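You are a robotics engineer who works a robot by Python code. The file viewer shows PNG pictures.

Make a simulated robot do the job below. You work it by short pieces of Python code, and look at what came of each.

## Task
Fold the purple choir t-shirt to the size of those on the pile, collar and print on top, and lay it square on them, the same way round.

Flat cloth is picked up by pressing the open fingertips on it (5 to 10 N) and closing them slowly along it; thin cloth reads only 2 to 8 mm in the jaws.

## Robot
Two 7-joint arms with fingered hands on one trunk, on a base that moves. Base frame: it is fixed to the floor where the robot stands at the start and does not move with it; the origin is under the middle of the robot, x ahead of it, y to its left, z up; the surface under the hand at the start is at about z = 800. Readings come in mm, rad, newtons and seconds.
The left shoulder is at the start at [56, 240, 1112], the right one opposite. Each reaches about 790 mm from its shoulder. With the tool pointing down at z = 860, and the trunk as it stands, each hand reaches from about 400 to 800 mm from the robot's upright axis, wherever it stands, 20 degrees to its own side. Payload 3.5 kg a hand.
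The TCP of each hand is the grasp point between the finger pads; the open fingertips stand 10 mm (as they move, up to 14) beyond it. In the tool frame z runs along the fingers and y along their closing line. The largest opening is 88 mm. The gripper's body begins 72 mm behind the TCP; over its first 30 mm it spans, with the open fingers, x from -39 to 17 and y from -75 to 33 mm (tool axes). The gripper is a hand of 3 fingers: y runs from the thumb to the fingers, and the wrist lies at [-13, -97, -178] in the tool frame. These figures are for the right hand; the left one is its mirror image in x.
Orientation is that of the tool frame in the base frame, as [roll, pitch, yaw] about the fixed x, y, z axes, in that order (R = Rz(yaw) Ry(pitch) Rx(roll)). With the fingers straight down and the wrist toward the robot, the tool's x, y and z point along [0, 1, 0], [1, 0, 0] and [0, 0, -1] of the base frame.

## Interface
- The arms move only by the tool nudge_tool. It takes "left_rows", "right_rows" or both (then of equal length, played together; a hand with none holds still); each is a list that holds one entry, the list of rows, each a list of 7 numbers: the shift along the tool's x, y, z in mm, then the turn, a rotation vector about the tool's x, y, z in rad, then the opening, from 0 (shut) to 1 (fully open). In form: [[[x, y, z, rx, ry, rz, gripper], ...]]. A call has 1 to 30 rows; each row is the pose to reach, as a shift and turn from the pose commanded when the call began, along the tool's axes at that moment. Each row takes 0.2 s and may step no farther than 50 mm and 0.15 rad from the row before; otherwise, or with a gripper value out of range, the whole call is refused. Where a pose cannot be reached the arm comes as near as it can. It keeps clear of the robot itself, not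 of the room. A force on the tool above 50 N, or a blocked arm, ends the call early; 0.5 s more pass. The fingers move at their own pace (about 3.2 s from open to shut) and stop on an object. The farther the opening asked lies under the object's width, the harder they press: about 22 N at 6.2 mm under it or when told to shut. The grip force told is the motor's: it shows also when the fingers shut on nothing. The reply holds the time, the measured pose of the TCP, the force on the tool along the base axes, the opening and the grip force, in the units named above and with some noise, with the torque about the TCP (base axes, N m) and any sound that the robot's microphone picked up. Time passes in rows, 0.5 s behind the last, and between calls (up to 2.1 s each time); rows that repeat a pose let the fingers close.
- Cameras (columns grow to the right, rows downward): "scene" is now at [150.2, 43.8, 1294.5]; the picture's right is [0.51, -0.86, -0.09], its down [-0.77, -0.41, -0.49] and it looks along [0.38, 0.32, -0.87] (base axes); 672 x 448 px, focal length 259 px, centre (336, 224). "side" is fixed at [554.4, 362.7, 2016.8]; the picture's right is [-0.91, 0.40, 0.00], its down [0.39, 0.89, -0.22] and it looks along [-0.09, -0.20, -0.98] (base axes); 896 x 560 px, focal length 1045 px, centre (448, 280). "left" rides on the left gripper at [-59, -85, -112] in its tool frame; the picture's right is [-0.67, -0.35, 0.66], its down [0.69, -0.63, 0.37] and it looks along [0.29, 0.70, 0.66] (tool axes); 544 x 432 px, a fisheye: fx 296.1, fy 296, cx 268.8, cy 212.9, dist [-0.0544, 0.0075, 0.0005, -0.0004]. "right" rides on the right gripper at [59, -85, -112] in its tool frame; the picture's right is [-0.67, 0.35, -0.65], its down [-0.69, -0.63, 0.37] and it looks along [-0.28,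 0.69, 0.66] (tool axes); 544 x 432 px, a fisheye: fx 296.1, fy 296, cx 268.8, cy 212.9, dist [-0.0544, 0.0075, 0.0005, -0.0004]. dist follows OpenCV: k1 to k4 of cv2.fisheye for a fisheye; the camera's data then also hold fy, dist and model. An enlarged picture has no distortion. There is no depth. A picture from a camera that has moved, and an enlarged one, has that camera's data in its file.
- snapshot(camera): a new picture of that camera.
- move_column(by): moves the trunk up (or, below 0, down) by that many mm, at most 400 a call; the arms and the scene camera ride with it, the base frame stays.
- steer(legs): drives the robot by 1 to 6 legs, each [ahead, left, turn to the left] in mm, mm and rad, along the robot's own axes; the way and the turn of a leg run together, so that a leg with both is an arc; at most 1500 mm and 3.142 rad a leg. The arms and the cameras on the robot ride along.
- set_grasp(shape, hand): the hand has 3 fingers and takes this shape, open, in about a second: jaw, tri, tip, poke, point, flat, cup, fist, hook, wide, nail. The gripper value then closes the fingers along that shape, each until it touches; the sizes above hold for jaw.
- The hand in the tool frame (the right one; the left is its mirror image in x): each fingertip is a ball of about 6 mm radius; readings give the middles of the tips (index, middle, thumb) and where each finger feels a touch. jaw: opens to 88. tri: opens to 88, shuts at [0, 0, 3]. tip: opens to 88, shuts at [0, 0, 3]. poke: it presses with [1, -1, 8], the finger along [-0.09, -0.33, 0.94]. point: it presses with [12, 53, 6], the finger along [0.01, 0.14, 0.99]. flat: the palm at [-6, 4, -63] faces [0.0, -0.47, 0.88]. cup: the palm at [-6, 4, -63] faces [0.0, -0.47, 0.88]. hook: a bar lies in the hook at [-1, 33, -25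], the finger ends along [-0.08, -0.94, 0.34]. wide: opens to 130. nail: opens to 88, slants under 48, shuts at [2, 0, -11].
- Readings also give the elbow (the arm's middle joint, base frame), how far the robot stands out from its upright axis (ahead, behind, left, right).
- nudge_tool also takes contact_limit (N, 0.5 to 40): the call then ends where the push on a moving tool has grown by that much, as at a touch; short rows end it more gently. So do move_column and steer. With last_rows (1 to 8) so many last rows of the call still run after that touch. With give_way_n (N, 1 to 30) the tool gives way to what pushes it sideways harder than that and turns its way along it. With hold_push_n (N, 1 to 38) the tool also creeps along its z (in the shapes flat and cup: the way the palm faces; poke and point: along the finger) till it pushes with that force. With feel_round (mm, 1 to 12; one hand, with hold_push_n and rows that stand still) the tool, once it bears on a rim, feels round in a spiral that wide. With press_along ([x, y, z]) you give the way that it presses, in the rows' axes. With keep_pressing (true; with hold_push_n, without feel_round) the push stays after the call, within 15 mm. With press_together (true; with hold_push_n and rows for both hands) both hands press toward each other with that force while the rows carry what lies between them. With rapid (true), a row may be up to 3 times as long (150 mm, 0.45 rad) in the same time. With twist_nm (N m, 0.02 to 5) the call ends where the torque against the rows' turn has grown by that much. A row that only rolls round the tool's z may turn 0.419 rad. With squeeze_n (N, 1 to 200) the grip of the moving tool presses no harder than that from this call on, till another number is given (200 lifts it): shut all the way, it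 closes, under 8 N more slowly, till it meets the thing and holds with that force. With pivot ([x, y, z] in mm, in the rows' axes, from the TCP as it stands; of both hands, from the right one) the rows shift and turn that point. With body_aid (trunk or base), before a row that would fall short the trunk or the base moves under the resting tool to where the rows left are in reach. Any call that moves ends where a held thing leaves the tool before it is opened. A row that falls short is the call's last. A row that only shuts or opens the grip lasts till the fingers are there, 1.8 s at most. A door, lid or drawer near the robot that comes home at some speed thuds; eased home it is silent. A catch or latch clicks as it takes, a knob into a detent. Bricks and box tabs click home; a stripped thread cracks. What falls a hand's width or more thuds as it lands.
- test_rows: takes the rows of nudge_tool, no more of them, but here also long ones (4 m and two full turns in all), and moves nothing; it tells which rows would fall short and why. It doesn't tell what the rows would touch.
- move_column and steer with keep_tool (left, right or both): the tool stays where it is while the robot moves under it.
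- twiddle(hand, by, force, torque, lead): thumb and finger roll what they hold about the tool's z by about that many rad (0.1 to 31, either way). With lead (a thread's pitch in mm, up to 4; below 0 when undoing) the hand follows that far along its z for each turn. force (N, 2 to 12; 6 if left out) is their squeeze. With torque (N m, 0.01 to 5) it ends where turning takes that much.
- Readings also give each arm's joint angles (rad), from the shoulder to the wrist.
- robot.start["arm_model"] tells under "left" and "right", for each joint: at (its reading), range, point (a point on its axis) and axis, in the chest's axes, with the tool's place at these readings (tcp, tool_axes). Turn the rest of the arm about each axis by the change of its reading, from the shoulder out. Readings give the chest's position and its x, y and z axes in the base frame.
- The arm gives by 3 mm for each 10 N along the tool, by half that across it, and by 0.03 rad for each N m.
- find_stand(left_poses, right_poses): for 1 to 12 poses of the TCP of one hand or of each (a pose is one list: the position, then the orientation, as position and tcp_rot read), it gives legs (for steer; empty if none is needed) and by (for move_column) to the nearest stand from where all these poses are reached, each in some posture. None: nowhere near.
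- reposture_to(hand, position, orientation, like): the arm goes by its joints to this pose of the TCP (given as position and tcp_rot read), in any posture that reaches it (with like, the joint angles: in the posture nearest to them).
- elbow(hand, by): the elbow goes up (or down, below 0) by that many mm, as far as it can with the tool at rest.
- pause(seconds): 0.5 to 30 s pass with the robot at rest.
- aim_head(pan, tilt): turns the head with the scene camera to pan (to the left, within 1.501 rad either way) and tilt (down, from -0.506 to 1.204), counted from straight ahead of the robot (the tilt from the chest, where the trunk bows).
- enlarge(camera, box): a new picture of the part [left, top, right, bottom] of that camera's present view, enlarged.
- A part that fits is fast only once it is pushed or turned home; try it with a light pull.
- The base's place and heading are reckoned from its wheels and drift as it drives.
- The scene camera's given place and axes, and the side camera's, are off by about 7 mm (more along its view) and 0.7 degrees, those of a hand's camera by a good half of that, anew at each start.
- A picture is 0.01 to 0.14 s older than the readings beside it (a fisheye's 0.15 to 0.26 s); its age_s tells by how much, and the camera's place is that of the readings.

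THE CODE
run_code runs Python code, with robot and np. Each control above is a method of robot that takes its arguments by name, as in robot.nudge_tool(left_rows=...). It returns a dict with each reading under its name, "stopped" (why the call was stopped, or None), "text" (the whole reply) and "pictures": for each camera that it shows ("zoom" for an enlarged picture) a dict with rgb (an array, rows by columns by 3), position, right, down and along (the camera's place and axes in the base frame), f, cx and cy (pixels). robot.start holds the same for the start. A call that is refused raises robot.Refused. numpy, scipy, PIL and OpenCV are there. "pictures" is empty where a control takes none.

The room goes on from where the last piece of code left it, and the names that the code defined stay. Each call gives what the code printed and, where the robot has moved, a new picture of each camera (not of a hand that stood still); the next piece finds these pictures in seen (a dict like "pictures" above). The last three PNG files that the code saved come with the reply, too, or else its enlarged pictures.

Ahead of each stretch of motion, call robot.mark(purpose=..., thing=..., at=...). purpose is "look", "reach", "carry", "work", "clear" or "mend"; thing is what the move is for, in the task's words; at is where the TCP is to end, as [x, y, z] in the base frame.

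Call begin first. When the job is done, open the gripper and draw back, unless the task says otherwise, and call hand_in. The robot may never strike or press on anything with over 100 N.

Request:
begin()

```text
The code runs in /workdir/runs/start0.
time: 0.0
left_position: [374.2, 418.0, 1027.0]
left_tcp_rot: [-3.14, 0.002, 1.571]
left_contact_force: [0.0, 0.0, 0.0]
left_torque: [0.0, 0.0, 0.0]
left_opening: 87.6
left_gripper_force: 0.1
left_shape: jaw
left_fingertips: [[-5.0, 48.5, 2.1], [9.2, 49.0, 2.7], [0.3, -50.2, 1.5]]
left_joint angles: [-0.401, 1.452, 0.96, 2.255, 1.943, -1.609, 0.995]
left_elbow: [30.0, 541.0, 1106.0]
right_position: [405.1, 4.2, 1069.5]
right_tcp_rot: [-3.14, 0.0, 1.569]
right_contact_force: [0.0, 0.0, 0.0]
right_torque: [0.0, 0.0, 0.0]
right_opening: 87.6
right_gripper_force: 0.1
right_shape: jaw
right_fingertips: [[5.4, 49.0, 1.9], [-8.8, 49.9, 3.5], [0.1, -50.0, 1.2]]
right_joint angles: [2.187, 0.789, -1.367, 2.142, -2.311, 1.89, -1.901]
right_elbow: [340.0, -293.0, 1285.0]
trunk travel left (down, up): [-194.0, 261.0]
robot x, y, heading: [1.0, 1.1, -0.002]
stands out: [470.0, 230.0, 610.0, 350.0]
chest position: [26.8, 1.7, 1115.1]
chest axes: [[0.9834, -0.0003, -0.1814], [0.0, 1.0, -0.0015], [0.1814, 0.0015, 0.9834]]
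head pan, tilt: [0.545, 0.901]
at 0 s; pictures: scene, right, left, side
```

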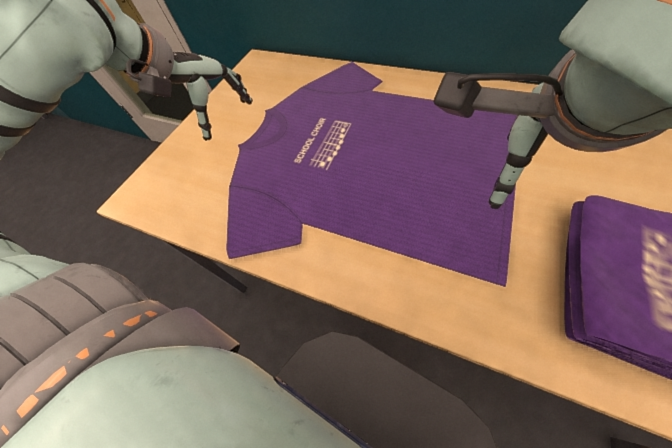

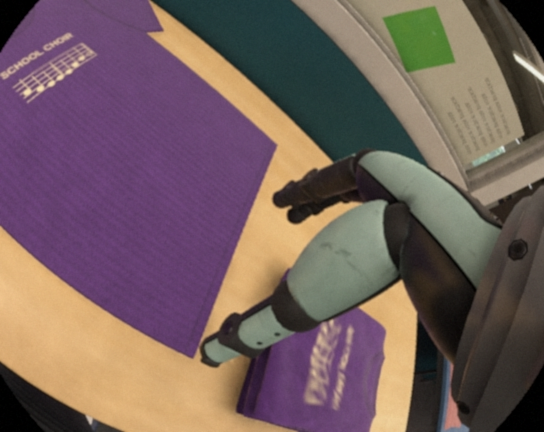

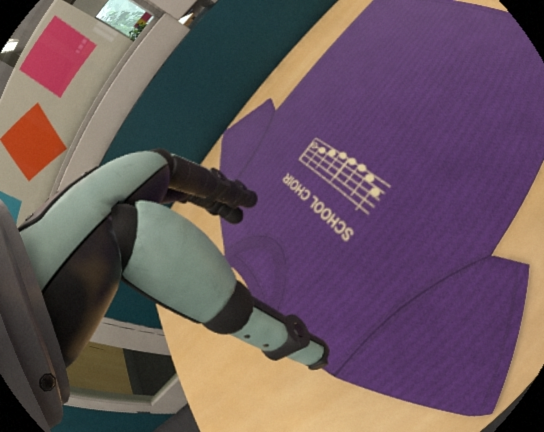

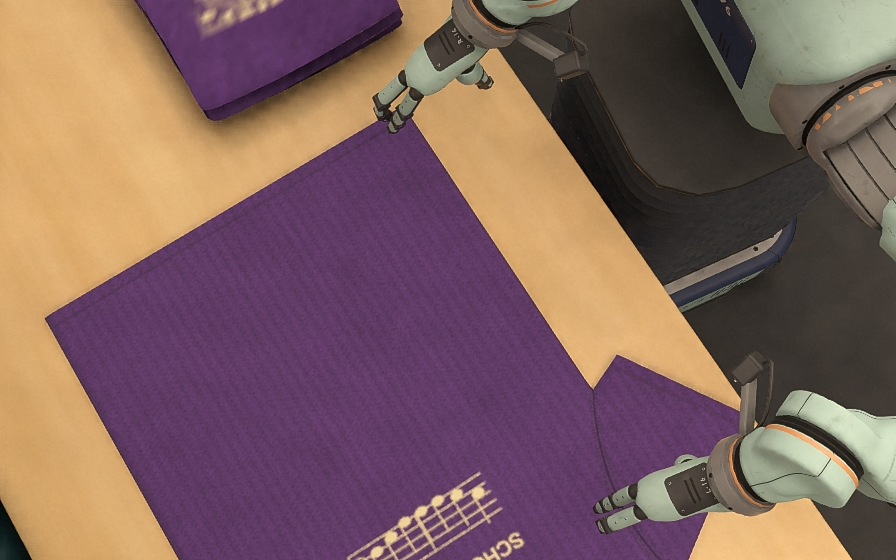

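```python
import cv2, json
from PIL import Image
print(robot.start.keys())
for k,v in robot.start['pictures'].items():
    print(k, {a:(b if a!='rgb' else b.shape) for a,b in v.items()})
print(json.dumps(robot.start['arm_model'])[:4000])
print(robot.start['text'])
```

```text
dict_keys(['stopped', 'text', 'time', 'left_position', 'left_tcp_rot', 'left_contact_force', 'left_torque', 'left_opening', 'left_gripper_force', 'left_shape', 'left_fingertips', 'left_joint angles', 'left_elbow', 'right_position', 'right_tcp_rot', 'right_contact_force', 'right_torque', 'right_opening', 'right_gripper_force', 'right_shape', 'right_fingertips', 'right_joint angles', 'right_elbow', 'trunk travel left (down, up)', 'robot x, y, heading', 'stands out', 'chest position', 'chest axes', 'head pan, tilt', 'pictures', 'arm_model'])
scene {'position': array([ 150.2,   43.8, 1294.5]), 'right': array([ 0.5101, -0.8551, -0.0928]), 'down': array([-0.7717, -0.4074, -0.4883]), 'along': array([ 0.3798,  0.3207, -0.8677]), 'f': 259.0, 'cx': 336.0, 'cy': 224.0, 'age_s': 0.036, 'rgb': (448, 672, 3)}
right {'position': array([ 320.2,   63.8, 1181.3]), 'right': array([ 0.3487, -0.6708,  0.6547]), 'down': array([-0.6317, -0.6842, -0.3645]), 'along': array([ 0.6924, -0.2863, -0.6622]), 'f': 296.1, 'cx': 268.8, 'cy': 212.9, 'fy': 296.0, 'dist': array([-0.0544,  0.0075,  0.0005, -0.0004]), 'model': 'fisheye', 'age_s': 0.239, 'rgb': (432, 544, 3)}
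left {'position': array([ 290. ,  359.2, 1140.1]), 'right': array([-0.3497, -0.6708, -0.654 ]), 'down': array([-0.6292,  0.6854, -0.3667]), 'along': array([ 0.6942,  0.2832, -0.6617]), 'f': 296.1, 'cx': 268.8, 'cy': 212.9, 'fy': 296.0, 'dist': array([-0.0544,  0.0075,  0.0005, -0.0004]), 'model': 'fisheye', 'age_s': 0.21, 'rgb': (432, 544, 3)}
side {'position': array([ 554.4,  362.7, 2016.8]), 'right': array([-0.9146,  0.4044,  0.    ]), 'down': array([ 0.3943,  0.8918, -0.222 ]), 'along': array([-0.0898, -0.203 , -0.9751]), 'f': 1045.0, 'cx': 448.0, 'cy': 280.0, 'age_s': 0.031, 'rgb': (560, 896, 3)}
{"left": {"at": [-0.4023, 1.45194, 0.95923, 2.25462, 1.94203, -1.60954, 0.99466], "range": [[-1.15192, 2.96706], [-0.40143, 2.56563], [-2.56563, 2.56563], [0.03491, 2.51327], [-2.86234, 2.86234], [-2.86234, 2.86234], [-3.00197, 3.00197]], "point": [[37.0, 171.3, 1.1], [29.2, 238.2, 2.7], [14.8, 327.1, -5.1], [4.9, 539.6, -7.7], [83.6, 520.9, 43.8], [226.7, 427.3, 136.4], [267.3, 427.4, 99.2]], "axis": [[0.001, -0.9549, -0.2969], [0.9211, 0.1165, -0.3716], [0.1593, -0.9834, 0.0866], [0.5501, 0.0156, -0.8349], [-0.736, 0.4813, -0.476], [-0.8593, -0.4714, -0.1988], [-0.7377, -0.001, 0.6751]], "slides": [false, false, false, false, false, false, false], "tcp": [354.5, 414.9, -20.8], "tool_axes": [[0.0001, 1.0, 0.0016], [0.9831, -0.0004, 0.1828], [0.1828, 0.0016, -0.9831]]}, "right": {"at": [2.18602, 0.78871, -1.36694, 2.14204, -2.31169, 1.89037, -1.90136], "range": [[-1.15192, 2.96706], [-0.40143, 2.56563], [-2.56563, 2.56563], [0.03491, 2.51327], [-2.86234, 2.86234], [-2.86234, 2.86234], [-3.00197, 3.00197]], "point": [[37.1, -174.7, 0.6], [53.3, -232.8, 30.5], [118.3, -259.8, 87.2], [277.5, -295.2, 223.9], [283.2, -199.5, 222.7], [249.8, -12.2, 182.7], [290.3, -12.1, 145.5]],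 "axis": [[-0.0005, -0.9558, 0.2941], [0.5792, -0.24, -0.7791], [0.7196, -0.2986, 0.6269], [-0.6447, 0.048, 0.7629], [-0.1721, 0.9633, -0.2061], [-0.1851, 0.285, -0.9405], [0.7367, 0.0021, -0.6762]], "slides": [false, false, false, false, false, false, false], "tcp": [377.3, 1.0, 25.4], "tool_axes": [[0.0008, 1.0, 0.0039], [0.9834, -0.0015, 0.1814], [0.1814, 0.0037, -0.9834]]}}
time: 0.0
left_position: [374.2, 418.0, 1027.0]
left_tcp_rot: [-3.14, 0.002, 1.571]
left_contact_force: [0.0, 0.0, 0.0]
left_torque: [0.0, 0.0, 0.0]
left_opening: 87.6
left_gripper_force: 0.1
left_shape: jaw
left_fingertips: [[-5.0, 48.5, 2.1], [9.2, 49.0, 2.7], [0.3, -50.2, 1.5]]
left_joint angles: [-0.401, 1.452, 0.96, 2.255, 1.943, -1.609, 0.995]
left_elbow: [30.0, 541.0, 1106.0]
right_position: [405.1, 4.2, 1069.5]
right_tcp_rot: [-3.14, 0.0, 1.569]
right_contact_force: [0.0, 0.0, 0.0]
right_torque: [0.0, 0.0, 0.0]
right_opening: 87.6
right_gripper_force: 0.1
right_shape: jaw
right_fingertips: [[5.4, 49.0, 1.9], [-8.8, 49.9, 3.5], [0.1, -50.0, 1.2]]
right_joint angles: [2.187, 0.789, -1.367, 2.142, -2.311, 1.89, -1.901]
right_elbow: [340.0, -293.0, 1285.0]
trunk travel left (down, up): [-194.0, 261.0]
robot x, y, heading: [1.0, 1.1, -0.002]
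stands out: [470.0, 230.0, 610.0, 350.0]
chest position: [26.8, 1.7, 1115.1]
chest axes: [[0.9834, -0.0003, -0.1814], [0.0, 1.0, -0.0015], [0.1814, 0.0015, 0.9834]]
head pan, tilt: [0.545, 0.901]
at 0 s; pictures: none, as the robot has not moved
```

```python
def proj(c, P):
    P=np.asarray(P,float); d=P-np.asarray(c['position'])
    x=d@np.asarray(c['right']); y=d@np.asarray(c['down']); z=d@np.asarray(c['along'])
    if c.get('model')=='fisheye':
        r=np.hypot(x,y); th=np.arctan2(r,z); k=c['dist']
        td=th*(1+k[0]*th**2+k[1]*th**4+k[2]*th**6+k[3]*th**8)
        s=td/np.maximum(r,1e-9)
        u=c['cx']+c['f']*x*s; v=c['cy']+c['fy']*y*s
        bad=th>1.4
    else:
        u=c['cx']+c['f']*x/z; v=c['cy']+c['f']*y/z; bad=z<=1
    u=np.where(bad,-1e4,u); v=np.where(bad,-1e4,v)
    return np.stack([u,v],-1)
def ray(c,u,v):
    if c.get('model')=='fisheye':
        a=(u-c['cx'])/c['f']; b=(v-c['cy'])/c['fy']; td=np.hypot(a,b); k=c['dist']; th=td
        for _ in range(20):
            th=td/(1+k[0]*th**2+k[1]*th**4+k[2]*th**6+k[3]*th**8)
        s=np.sin(th)/max(td,1e-9); d=np.array([a*s,b*s,np.cos(th)])
    else:
        d=np.array([(u-c['cx'])/c['f'],(v-c['cy'])/c['f'],1.])
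    D=d[0]*np.asarray(c['right'])+d[1]*np.asarray(c['down'])+d[2]*np.asarray(c['along'])
    return D/np.linalg.norm(D)
def hit(c,u,v,z=800.):
    D=ray(c,u,v); p=np.asarray(c['position']); return p+D*(z-p[2])/D[2]
def tri(obs):
    A=np.zeros((3,3)); b=np.zeros(3)
    for c,u,v in obs:
        D=ray(c,u,v); M=np.eye(3)-np.outer(D,D); A+=M; b+=M@np.asarray(c['position'])
    P=np.linalg.solve(A,b)
    return P,[np.round(proj(c,P)-[u,v],1) for c,u,v in obs]
def ortho(c,z=800.,xr=(150,1000),yr=(-500,800),s=1.0,grid=100):
    xs=np.arange(xr[1],xr[0],-1/s); ys=np.arange(yr[1],yr[0],-1/s)
    X,Y=np.meshgrid(xs,ys,indexing='ij'); P=np.stack([X,Y,np.full_like(X,z)],-1)
    uv=proj(c,P).astype(np.float32)
    im=cv2.remap(np.ascontiguousarray(c['rgb']),uv[...,0],uv[...,1],cv2.INTER_CUBIC)
    if grid:
        ov=im.copy()
        for x in range(int(np.ceil(xr[0]/grid))*grid,xr[1]+1,grid):
            r=int((xr[1]-x)*s); cv2.line(ov,(0,r),(im.shape[1],r),(255,255,255),1); cv2.putText(im,str(x),(2,r-2),0,0.4,(0,255,255),1);cv2.putText(ov,str(x),(2,r-2),0,0.4,(0,255,255),1)
        for y in range(int(np.ceil(yr[0]/grid))*grid,yr[1]+1,grid):
            q=int((yr[1]-y)*s); cv2.line(ov,(q,0),(q,im.shape[0]),(255,255,255),1); cv2.putText(im,str(y),(q+2,12),0,0.4,(0,255,255),1); cv2.putText(ov,str(y),(q+2,12),0,0.4,(0,255,255),1)
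        im=cv2.addWeighted(im,0.7,ov,0.3,0)
    return im
def save(im,name): Image.fromarray(im).save(name)
P0=robot.start['pictures']
for k in ['scene','side','right']:
    save(ortho(P0[k]),f'o_{k}.png')
```

```text
at 0 s; pictures: o_scene.png, o_side.png, o_right.png
```

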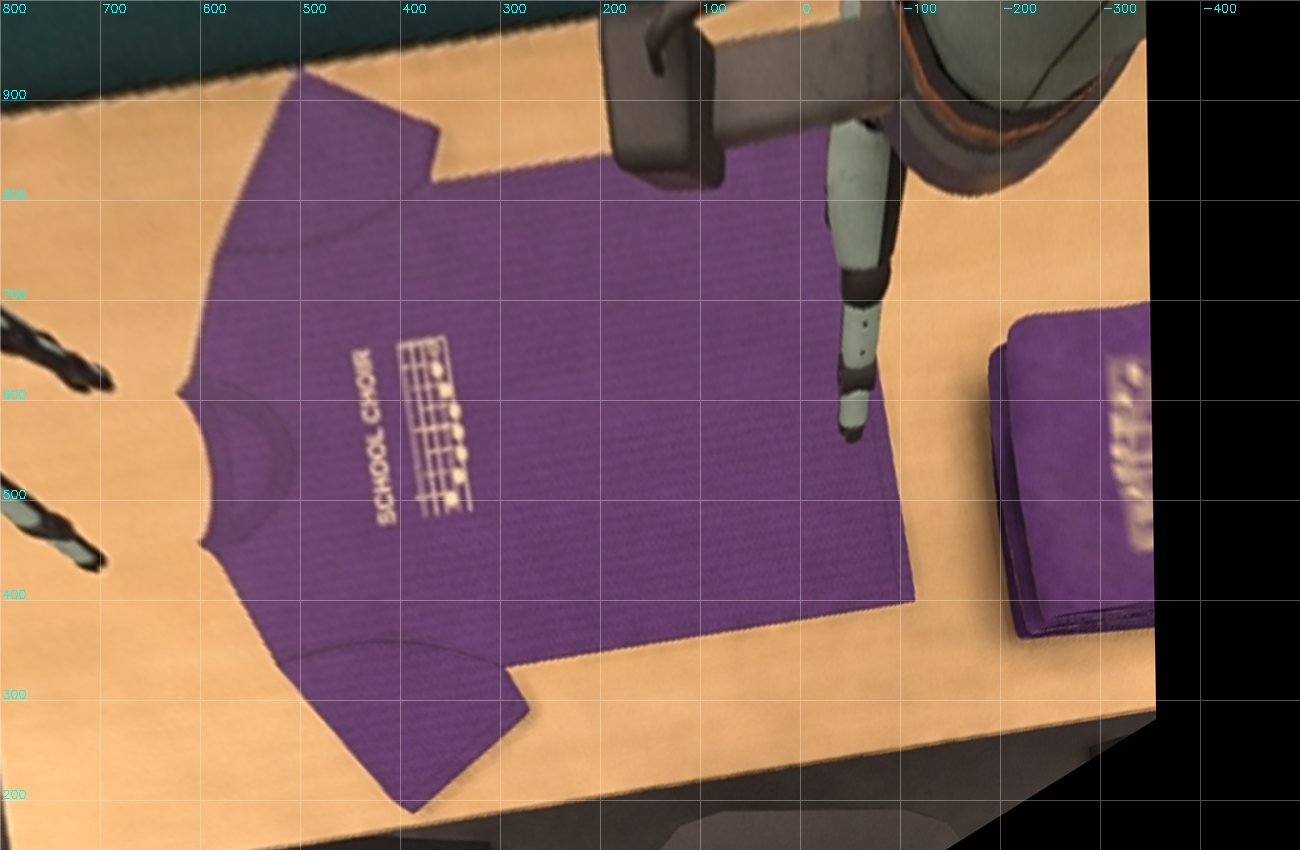

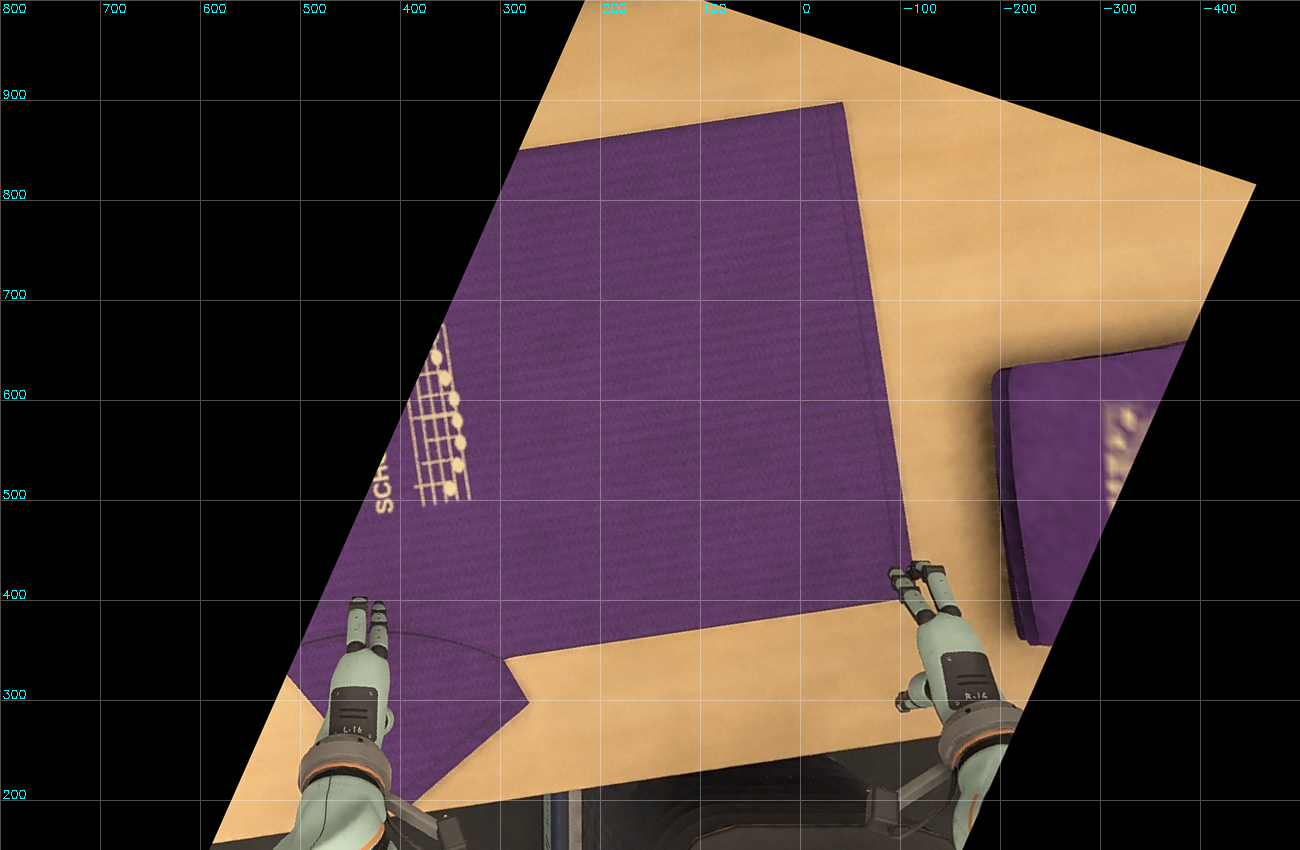

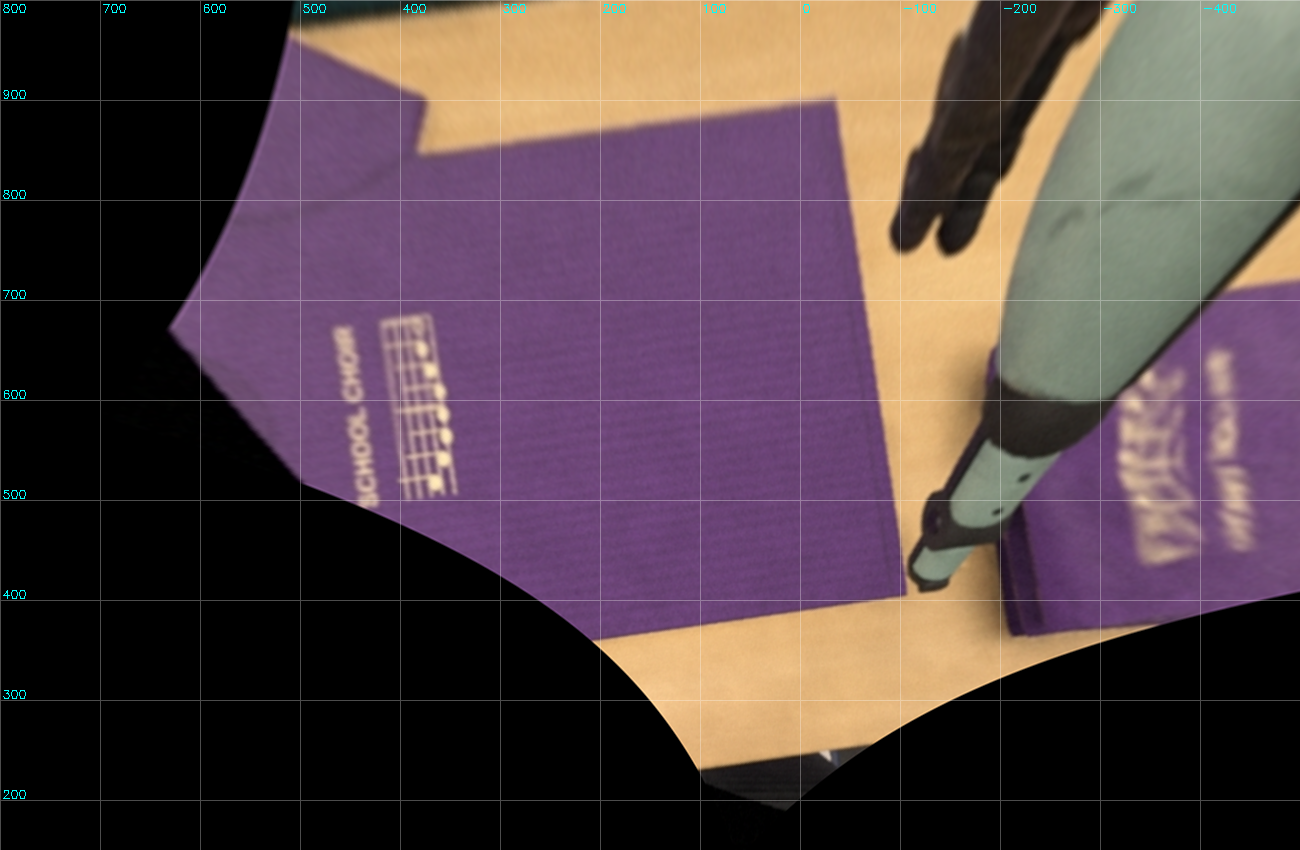

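```python
r=robot.enlarge(camera='right',box=[220,250,420,432]); Z1=r['pictures']['zoom']
print({a:(b if a!='rgb' else b.shape) for a,b in Z1.items()})
r=robot.enlarge(camera='scene',box=[520,170,672,400]); Z2=r['pictures']['zoom']
print({a:(b if a!='rgb' else b.shape) for a,b in Z2.items()})
r=robot.enlarge(camera='side',box=[140,0,440,160]); Z3=r['pictures']['zoom']
print({a:(b if a!='rgb' else b.shape) for a,b in Z3.items()})
```

```text
{'position': array([ 320.2,   63.8, 1181.3]), 'right': array([ 0.3487, -0.6708,  0.6547]), 'down': array([-0.6317, -0.6842, -0.3645]), 'along': array([ 0.6924, -0.2863, -0.6622]), 'f': 546.1, 'cx': 119.1, 'cy': -69.8, 'age_s': 0.239, 'rgb': (544, 544, 3)}
{'position': array([ 150.2,   43.8, 1294.5]), 'right': array([ 0.5101, -0.8551, -0.0928]), 'down': array([-0.7717, -0.4074, -0.4883]), 'along': array([ 0.3798,  0.3207, -0.8677]), 'f': 504.4, 'cx': 17.5, 'cy': 105.2, 'age_s': 0.036, 'rgb': (448, 672, 3)}
{'position': array([ 554.4,  362.7, 2016.8]), 'right': array([-0.9146,  0.4044,  0.    ]), 'down': array([ 0.3943,  0.8918, -0.222 ]), 'along': array([-0.0898, -0.203 , -0.9751]), 'f': 3121.0, 'cx': 919.9, 'cy': 836.3, 'age_s': 0.031, 'rgb': (560, 896, 3)}
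at 0 s; pictures: 002_zoom.png, 003_zoom.png, 004_zoom.png
```

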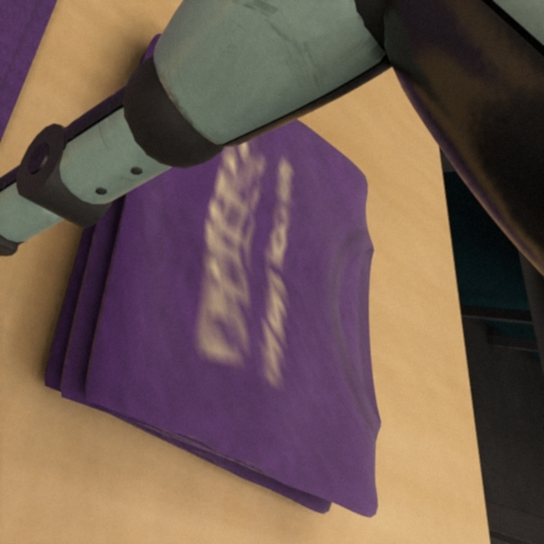

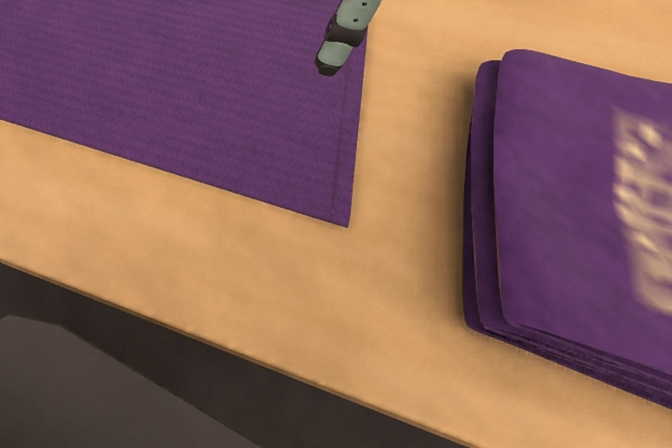

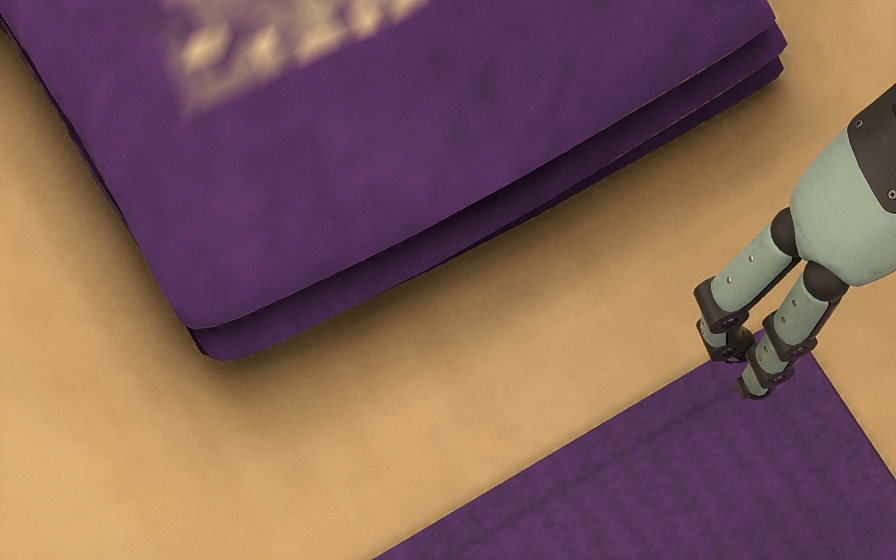

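```python
robot.mark(purpose='look',thing='pile of folded t-shirts',at=[405,4,1070])
r=robot.aim_head(pan=-0.55,tilt=0.85)
print(r['text'])
S1=r['pictures'].get('scene') or robot.snapshot(camera='scene')['pictures']['scene']
print({a:(b if a!='rgb' else b.shape) for a,b in S1.items()})
save(ortho(S1,z=840,xr=(150,1050),yr=(-900,200)),'o_scene.png')
```

```text
time: 1.7
left_position: [374.2, 417.9, 1027.3]
left_tcp_rot: [-3.14, 0.002, 1.571]
left_contact_force: [-0.1, -0.2, -0.2]
left_torque: [-0.02, -0.03, -0.03]
left_opening: 87.6
left_gripper_force: 0.1
left_shape: jaw
left_fingertips: [[-5.0, 48.5, 2.1], [9.2, 49.0, 2.7], [0.3, -50.2, 1.5]]
left_joint angles: [-0.403, 1.452, 0.96, 2.253, 1.944, -1.609, 0.995]
left_elbow: [30.0, 541.0, 1106.0]
right_position: [405.4, 3.9, 1069.6]
right_tcp_rot: [-3.138, 0.0, 1.569]
right_contact_force: [0.1, 0.3, -0.4]
right_torque: [-0.02, -0.03, -0.02]
right_opening: 87.6
right_gripper_force: 0.1
right_shape: jaw
right_fingertips: [[5.4, 49.0, 1.9], [-8.8, 49.9, 3.5], [0.1, -50.0, 1.2]]
right_joint angles: [2.187, 0.789, -1.368, 2.14, -2.311, 1.89, -1.904]
right_elbow: [340.0, -293.0, 1285.0]
trunk travel left (down, up): [-194.0, 261.0]
robot x, y, heading: [1.0, 1.1, -0.002]
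stands out: [470.0, 230.0, 610.0, 350.0]
chest position: [26.8, 1.7, 1115.1]
chest axes: [[0.9834, -0.0003, -0.1814], [0.0, 1.0, -0.0015], [0.1814, 0.0015, 0.9834]]
head pan, tilt: [-0.55, 0.852]
{'position': array([ 153.3,  -41.7, 1298.2]), 'right': array([-0.5134, -0.8528,  0.096 ]), 'down': array([-0.7503,  0.3917, -0.5325]), 'along': array([ 0.4166, -0.3454, -0.8409]), 'f': 259.0, 'cx': 336.0, 'cy': 224.0, 'age_s': 0.032, 'rgb': (448, 672, 3)}
at 2 s; pictures: scene, side, o_scene.png
```

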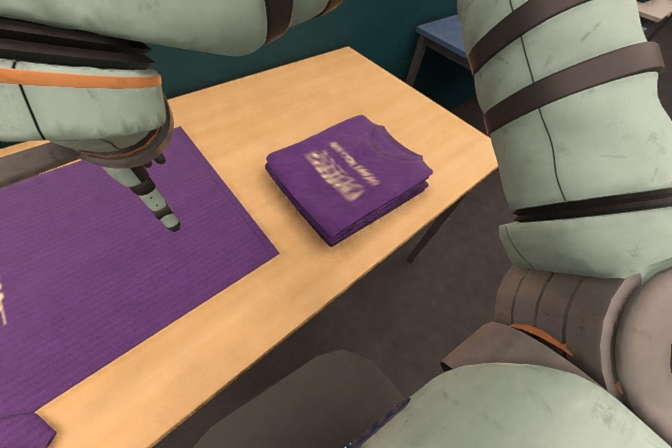

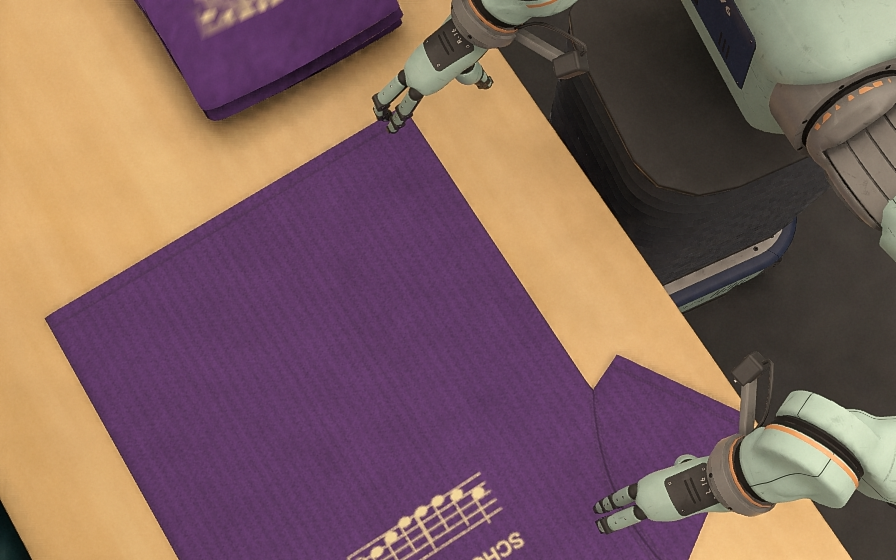

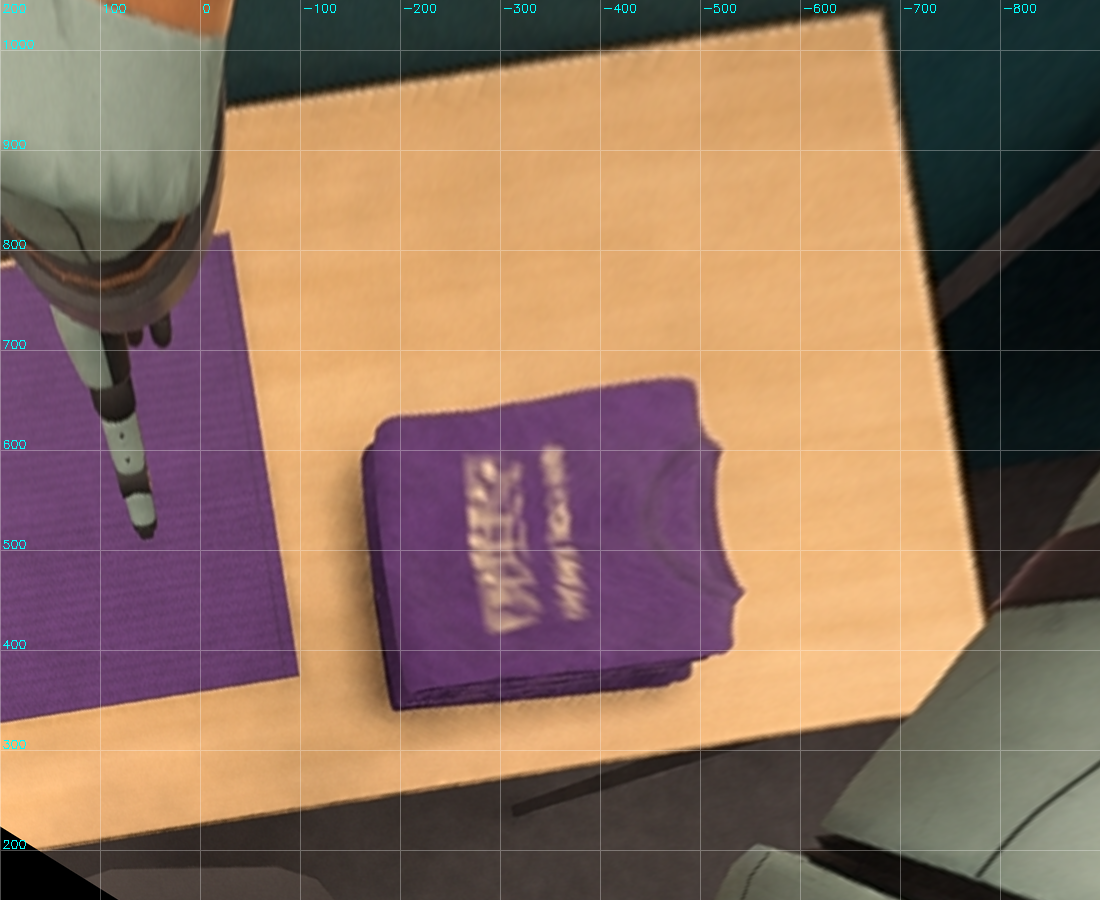

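```python
r=robot.enlarge(camera='scene',box=[250,100,450,260]); Z4=r['pictures']['zoom']
r=robot.enlarge(camera='scene',box=[320,160,440,250]); Z5=r['pictures']['zoom']
r=robot.enlarge(camera='left',box=[180,80,420,400]); Z6=r['pictures']['zoom']
```

```text
at 2 s; pictures: 008_zoom.png, 009_zoom.png, 010_zoom.png
```

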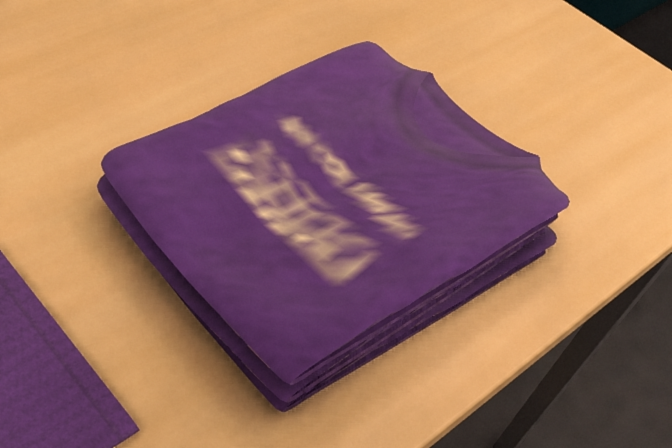

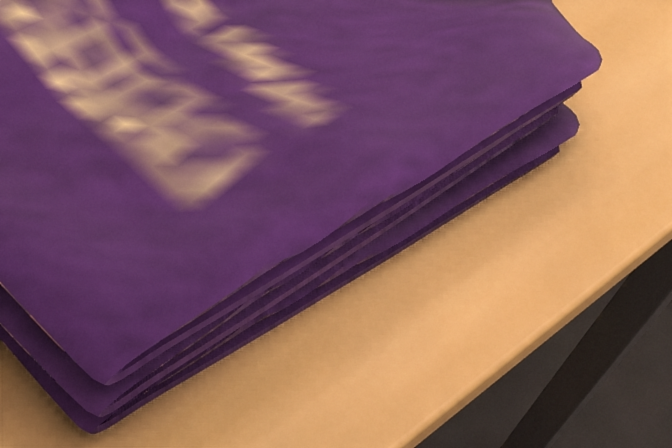

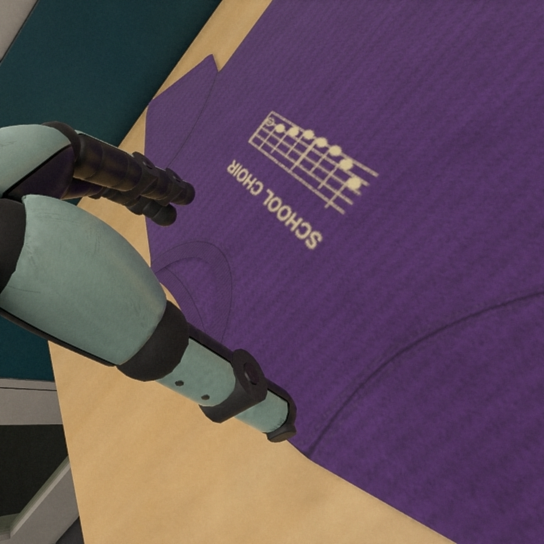

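```python
def up(im,k): return cv2.resize(im,None,fx=k,fy=k,interpolation=cv2.INTER_CUBIC)
save(ortho(P0['left'],xr=(100,1050),yr=(-200,850)),'o_left.png')
save(ortho(P0['scene'],xr=(50,1100),yr=(-400,1000)),'o_scene.png')
save(ortho(S1,xr=(50,1200),yr=(-950,450)),'o_scene2.png')
```

```text
at 2 s; pictures: o_left.png, o_scene.png, o_scene2.png
```

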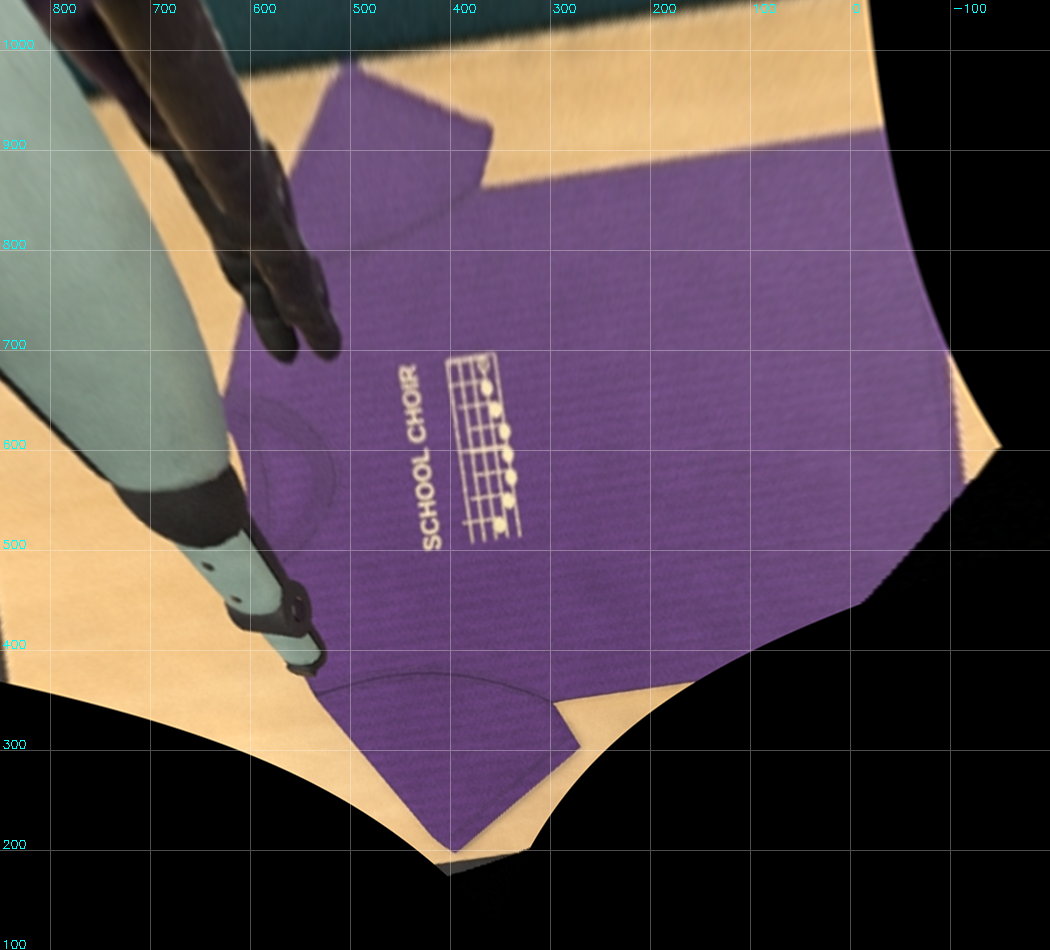

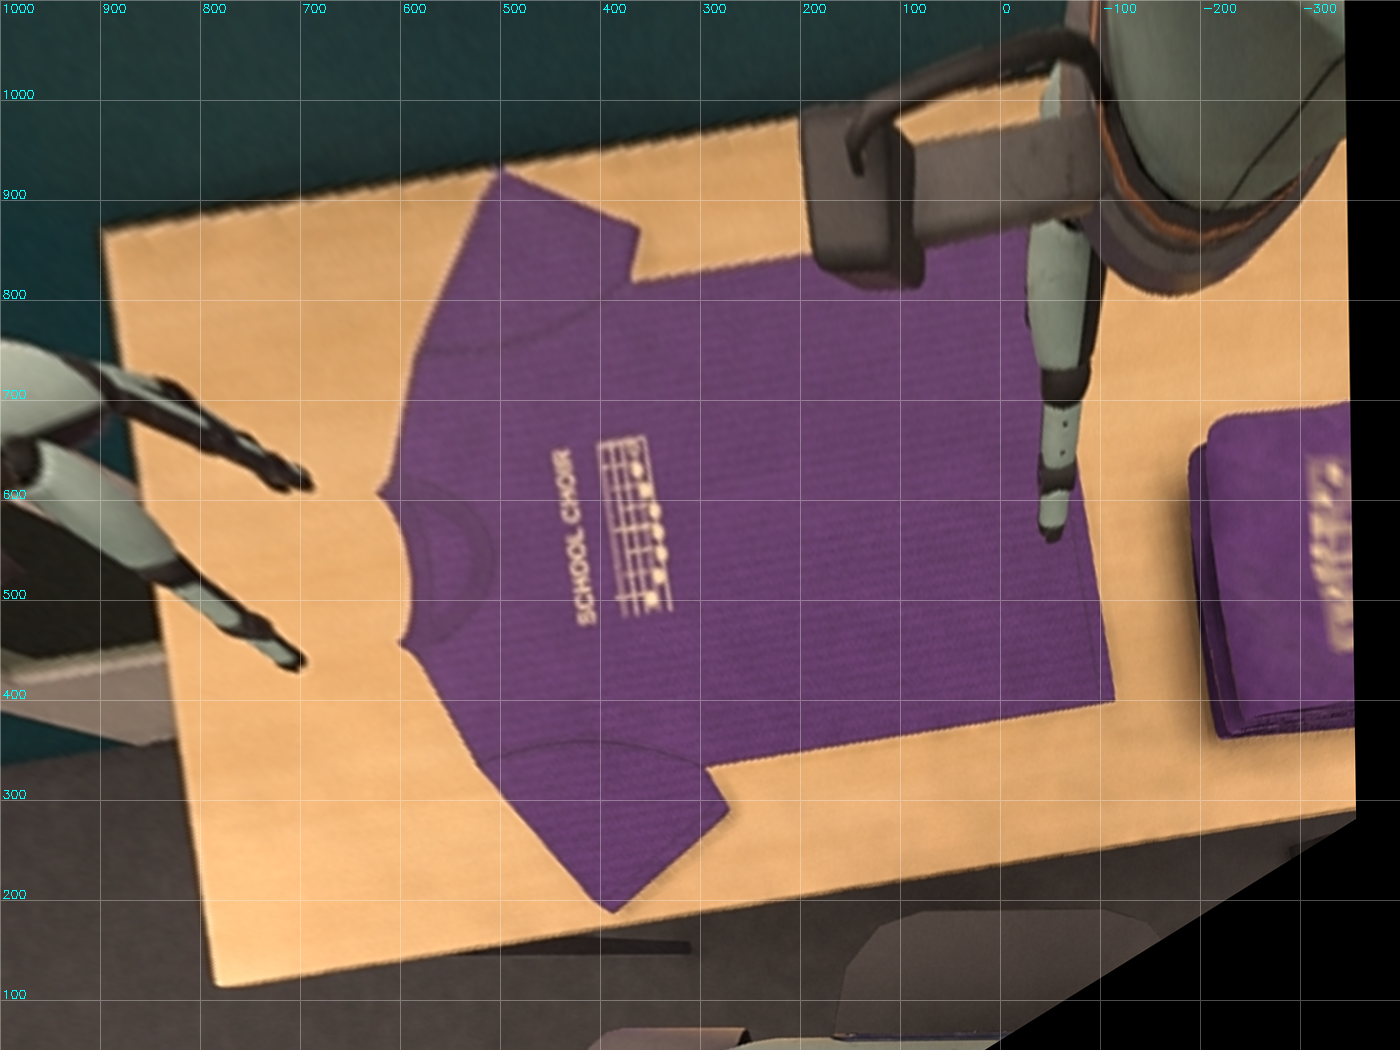

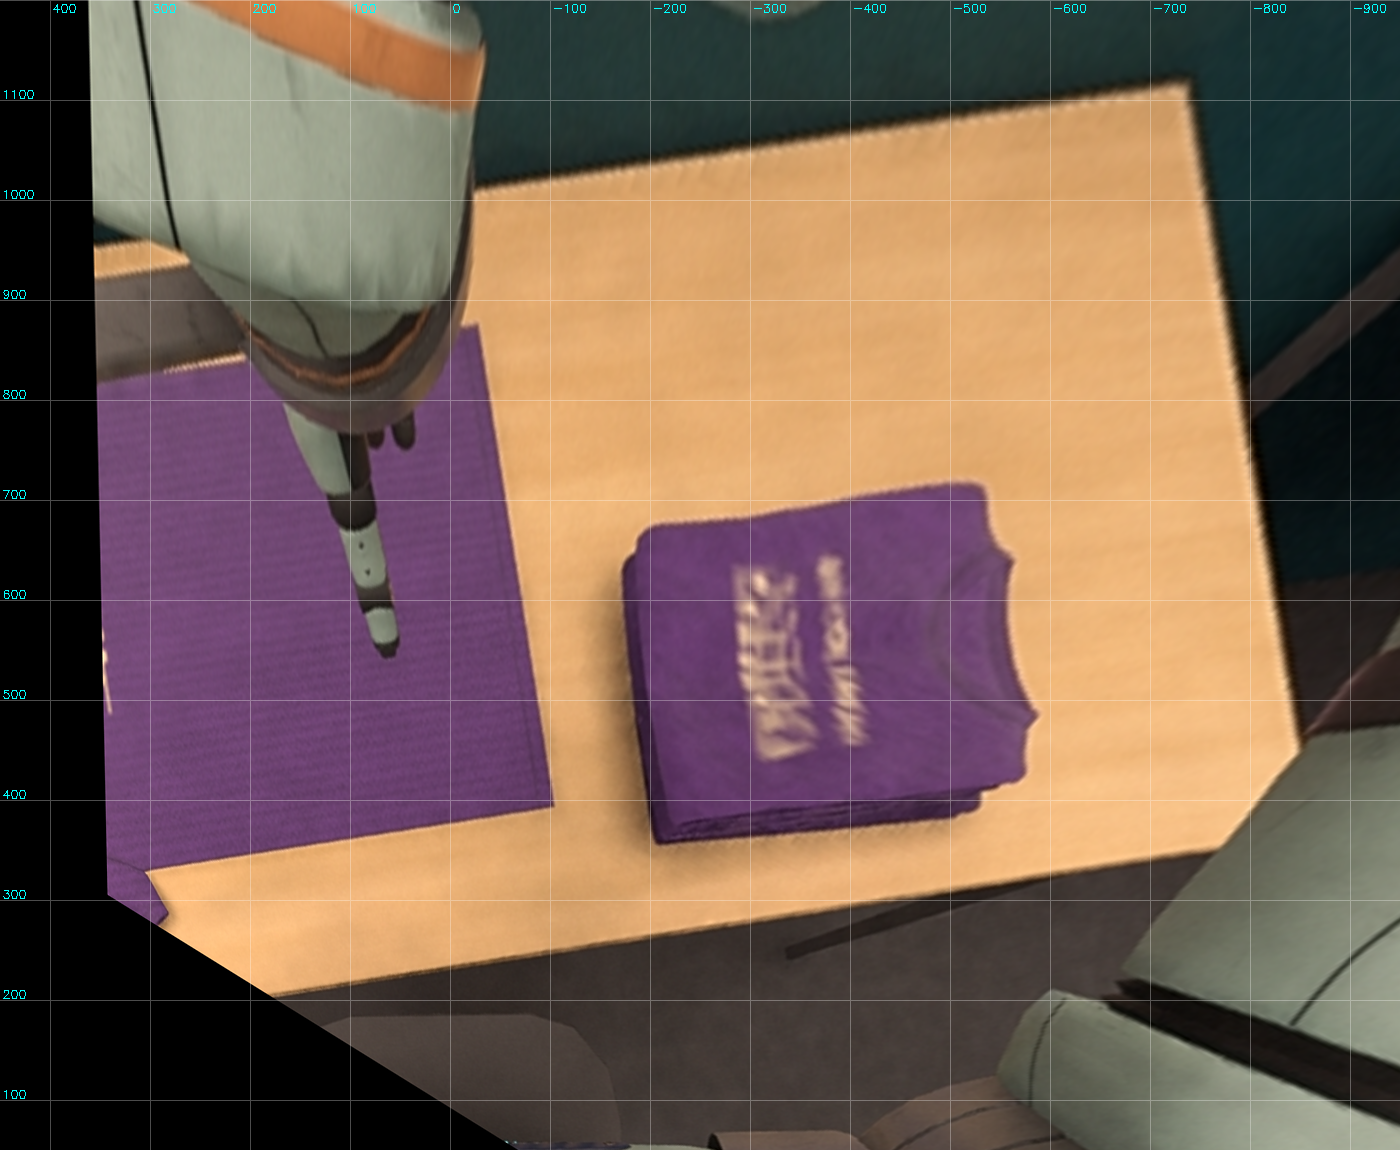

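```python
from scipy.spatial.transform import Rotation as Rot
from scipy.optimize import least_squares
def Rm(rpy): return Rot.from_euler('xyz',rpy).as_matrix()
def tips(r,h):
    R=Rm(r[h+'_tcp_rot']); p=np.array(r[h+'_position'])
    return np.array([p+R@np.array(t) for t in r[h+'_fingertips']])
def cropmark(c,pts,half=30,k=8):
    uv=proj(c,pts); m=uv.mean(0); 
    x0=int(max(0,uv[:,0].min()-half)); y0=int(max(0,uv[:,1].min()-half)); x1=int(uv[:,0].max()+half); y1=int(uv[:,1].max()+half)
    im=up(np.ascontiguousarray(c['rgb'][y0:y1,x0:x1]),k)
    for p in uv: cv2.circle(im,(int((p[0]-x0+0.5)*k),int((p[1]-y0+0.5)*k)),4,(255,0,0),-1)
    print('origin',x0,y0,'k',k,np.round(uv,1).tolist())
    return im
st=robot.start
save(cropmark(P0['side'],tips(st,'right'),k=6),'a.png')
save(cropmark(P0['side'],tips(st,'left'),k=6),'b.png')
save(cropmark(P0['scene'],np.vstack([tips(st,'left')]),k=8),'c.png')
print(proj(P0['scene'],tips(st,'right')), proj(S1,tips(st,'right')))
```

```text
origin 358 56 k 6 [[394.9, 130.7], [388.4, 119.0], [486.5, 87.0]]
origin 569 441 k 6 [[599.9, 509.9], [605.9, 524.5], [697.7, 471.4]]
origin 178 62 k 8 [[249.8, 93.9], [244.2, 92.1], [208.4, 128.1]]
[[512.52394589 129.7056482 ]
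 [525.24958818 133.92466538]
 [493.74892632 192.63911076]] [[146.86008096 152.89685098]
 [160.59120393 149.91528808]
 [172.54678909 213.124397  ]]
at 2 s; pictures: a.png, b.png, c.png
```

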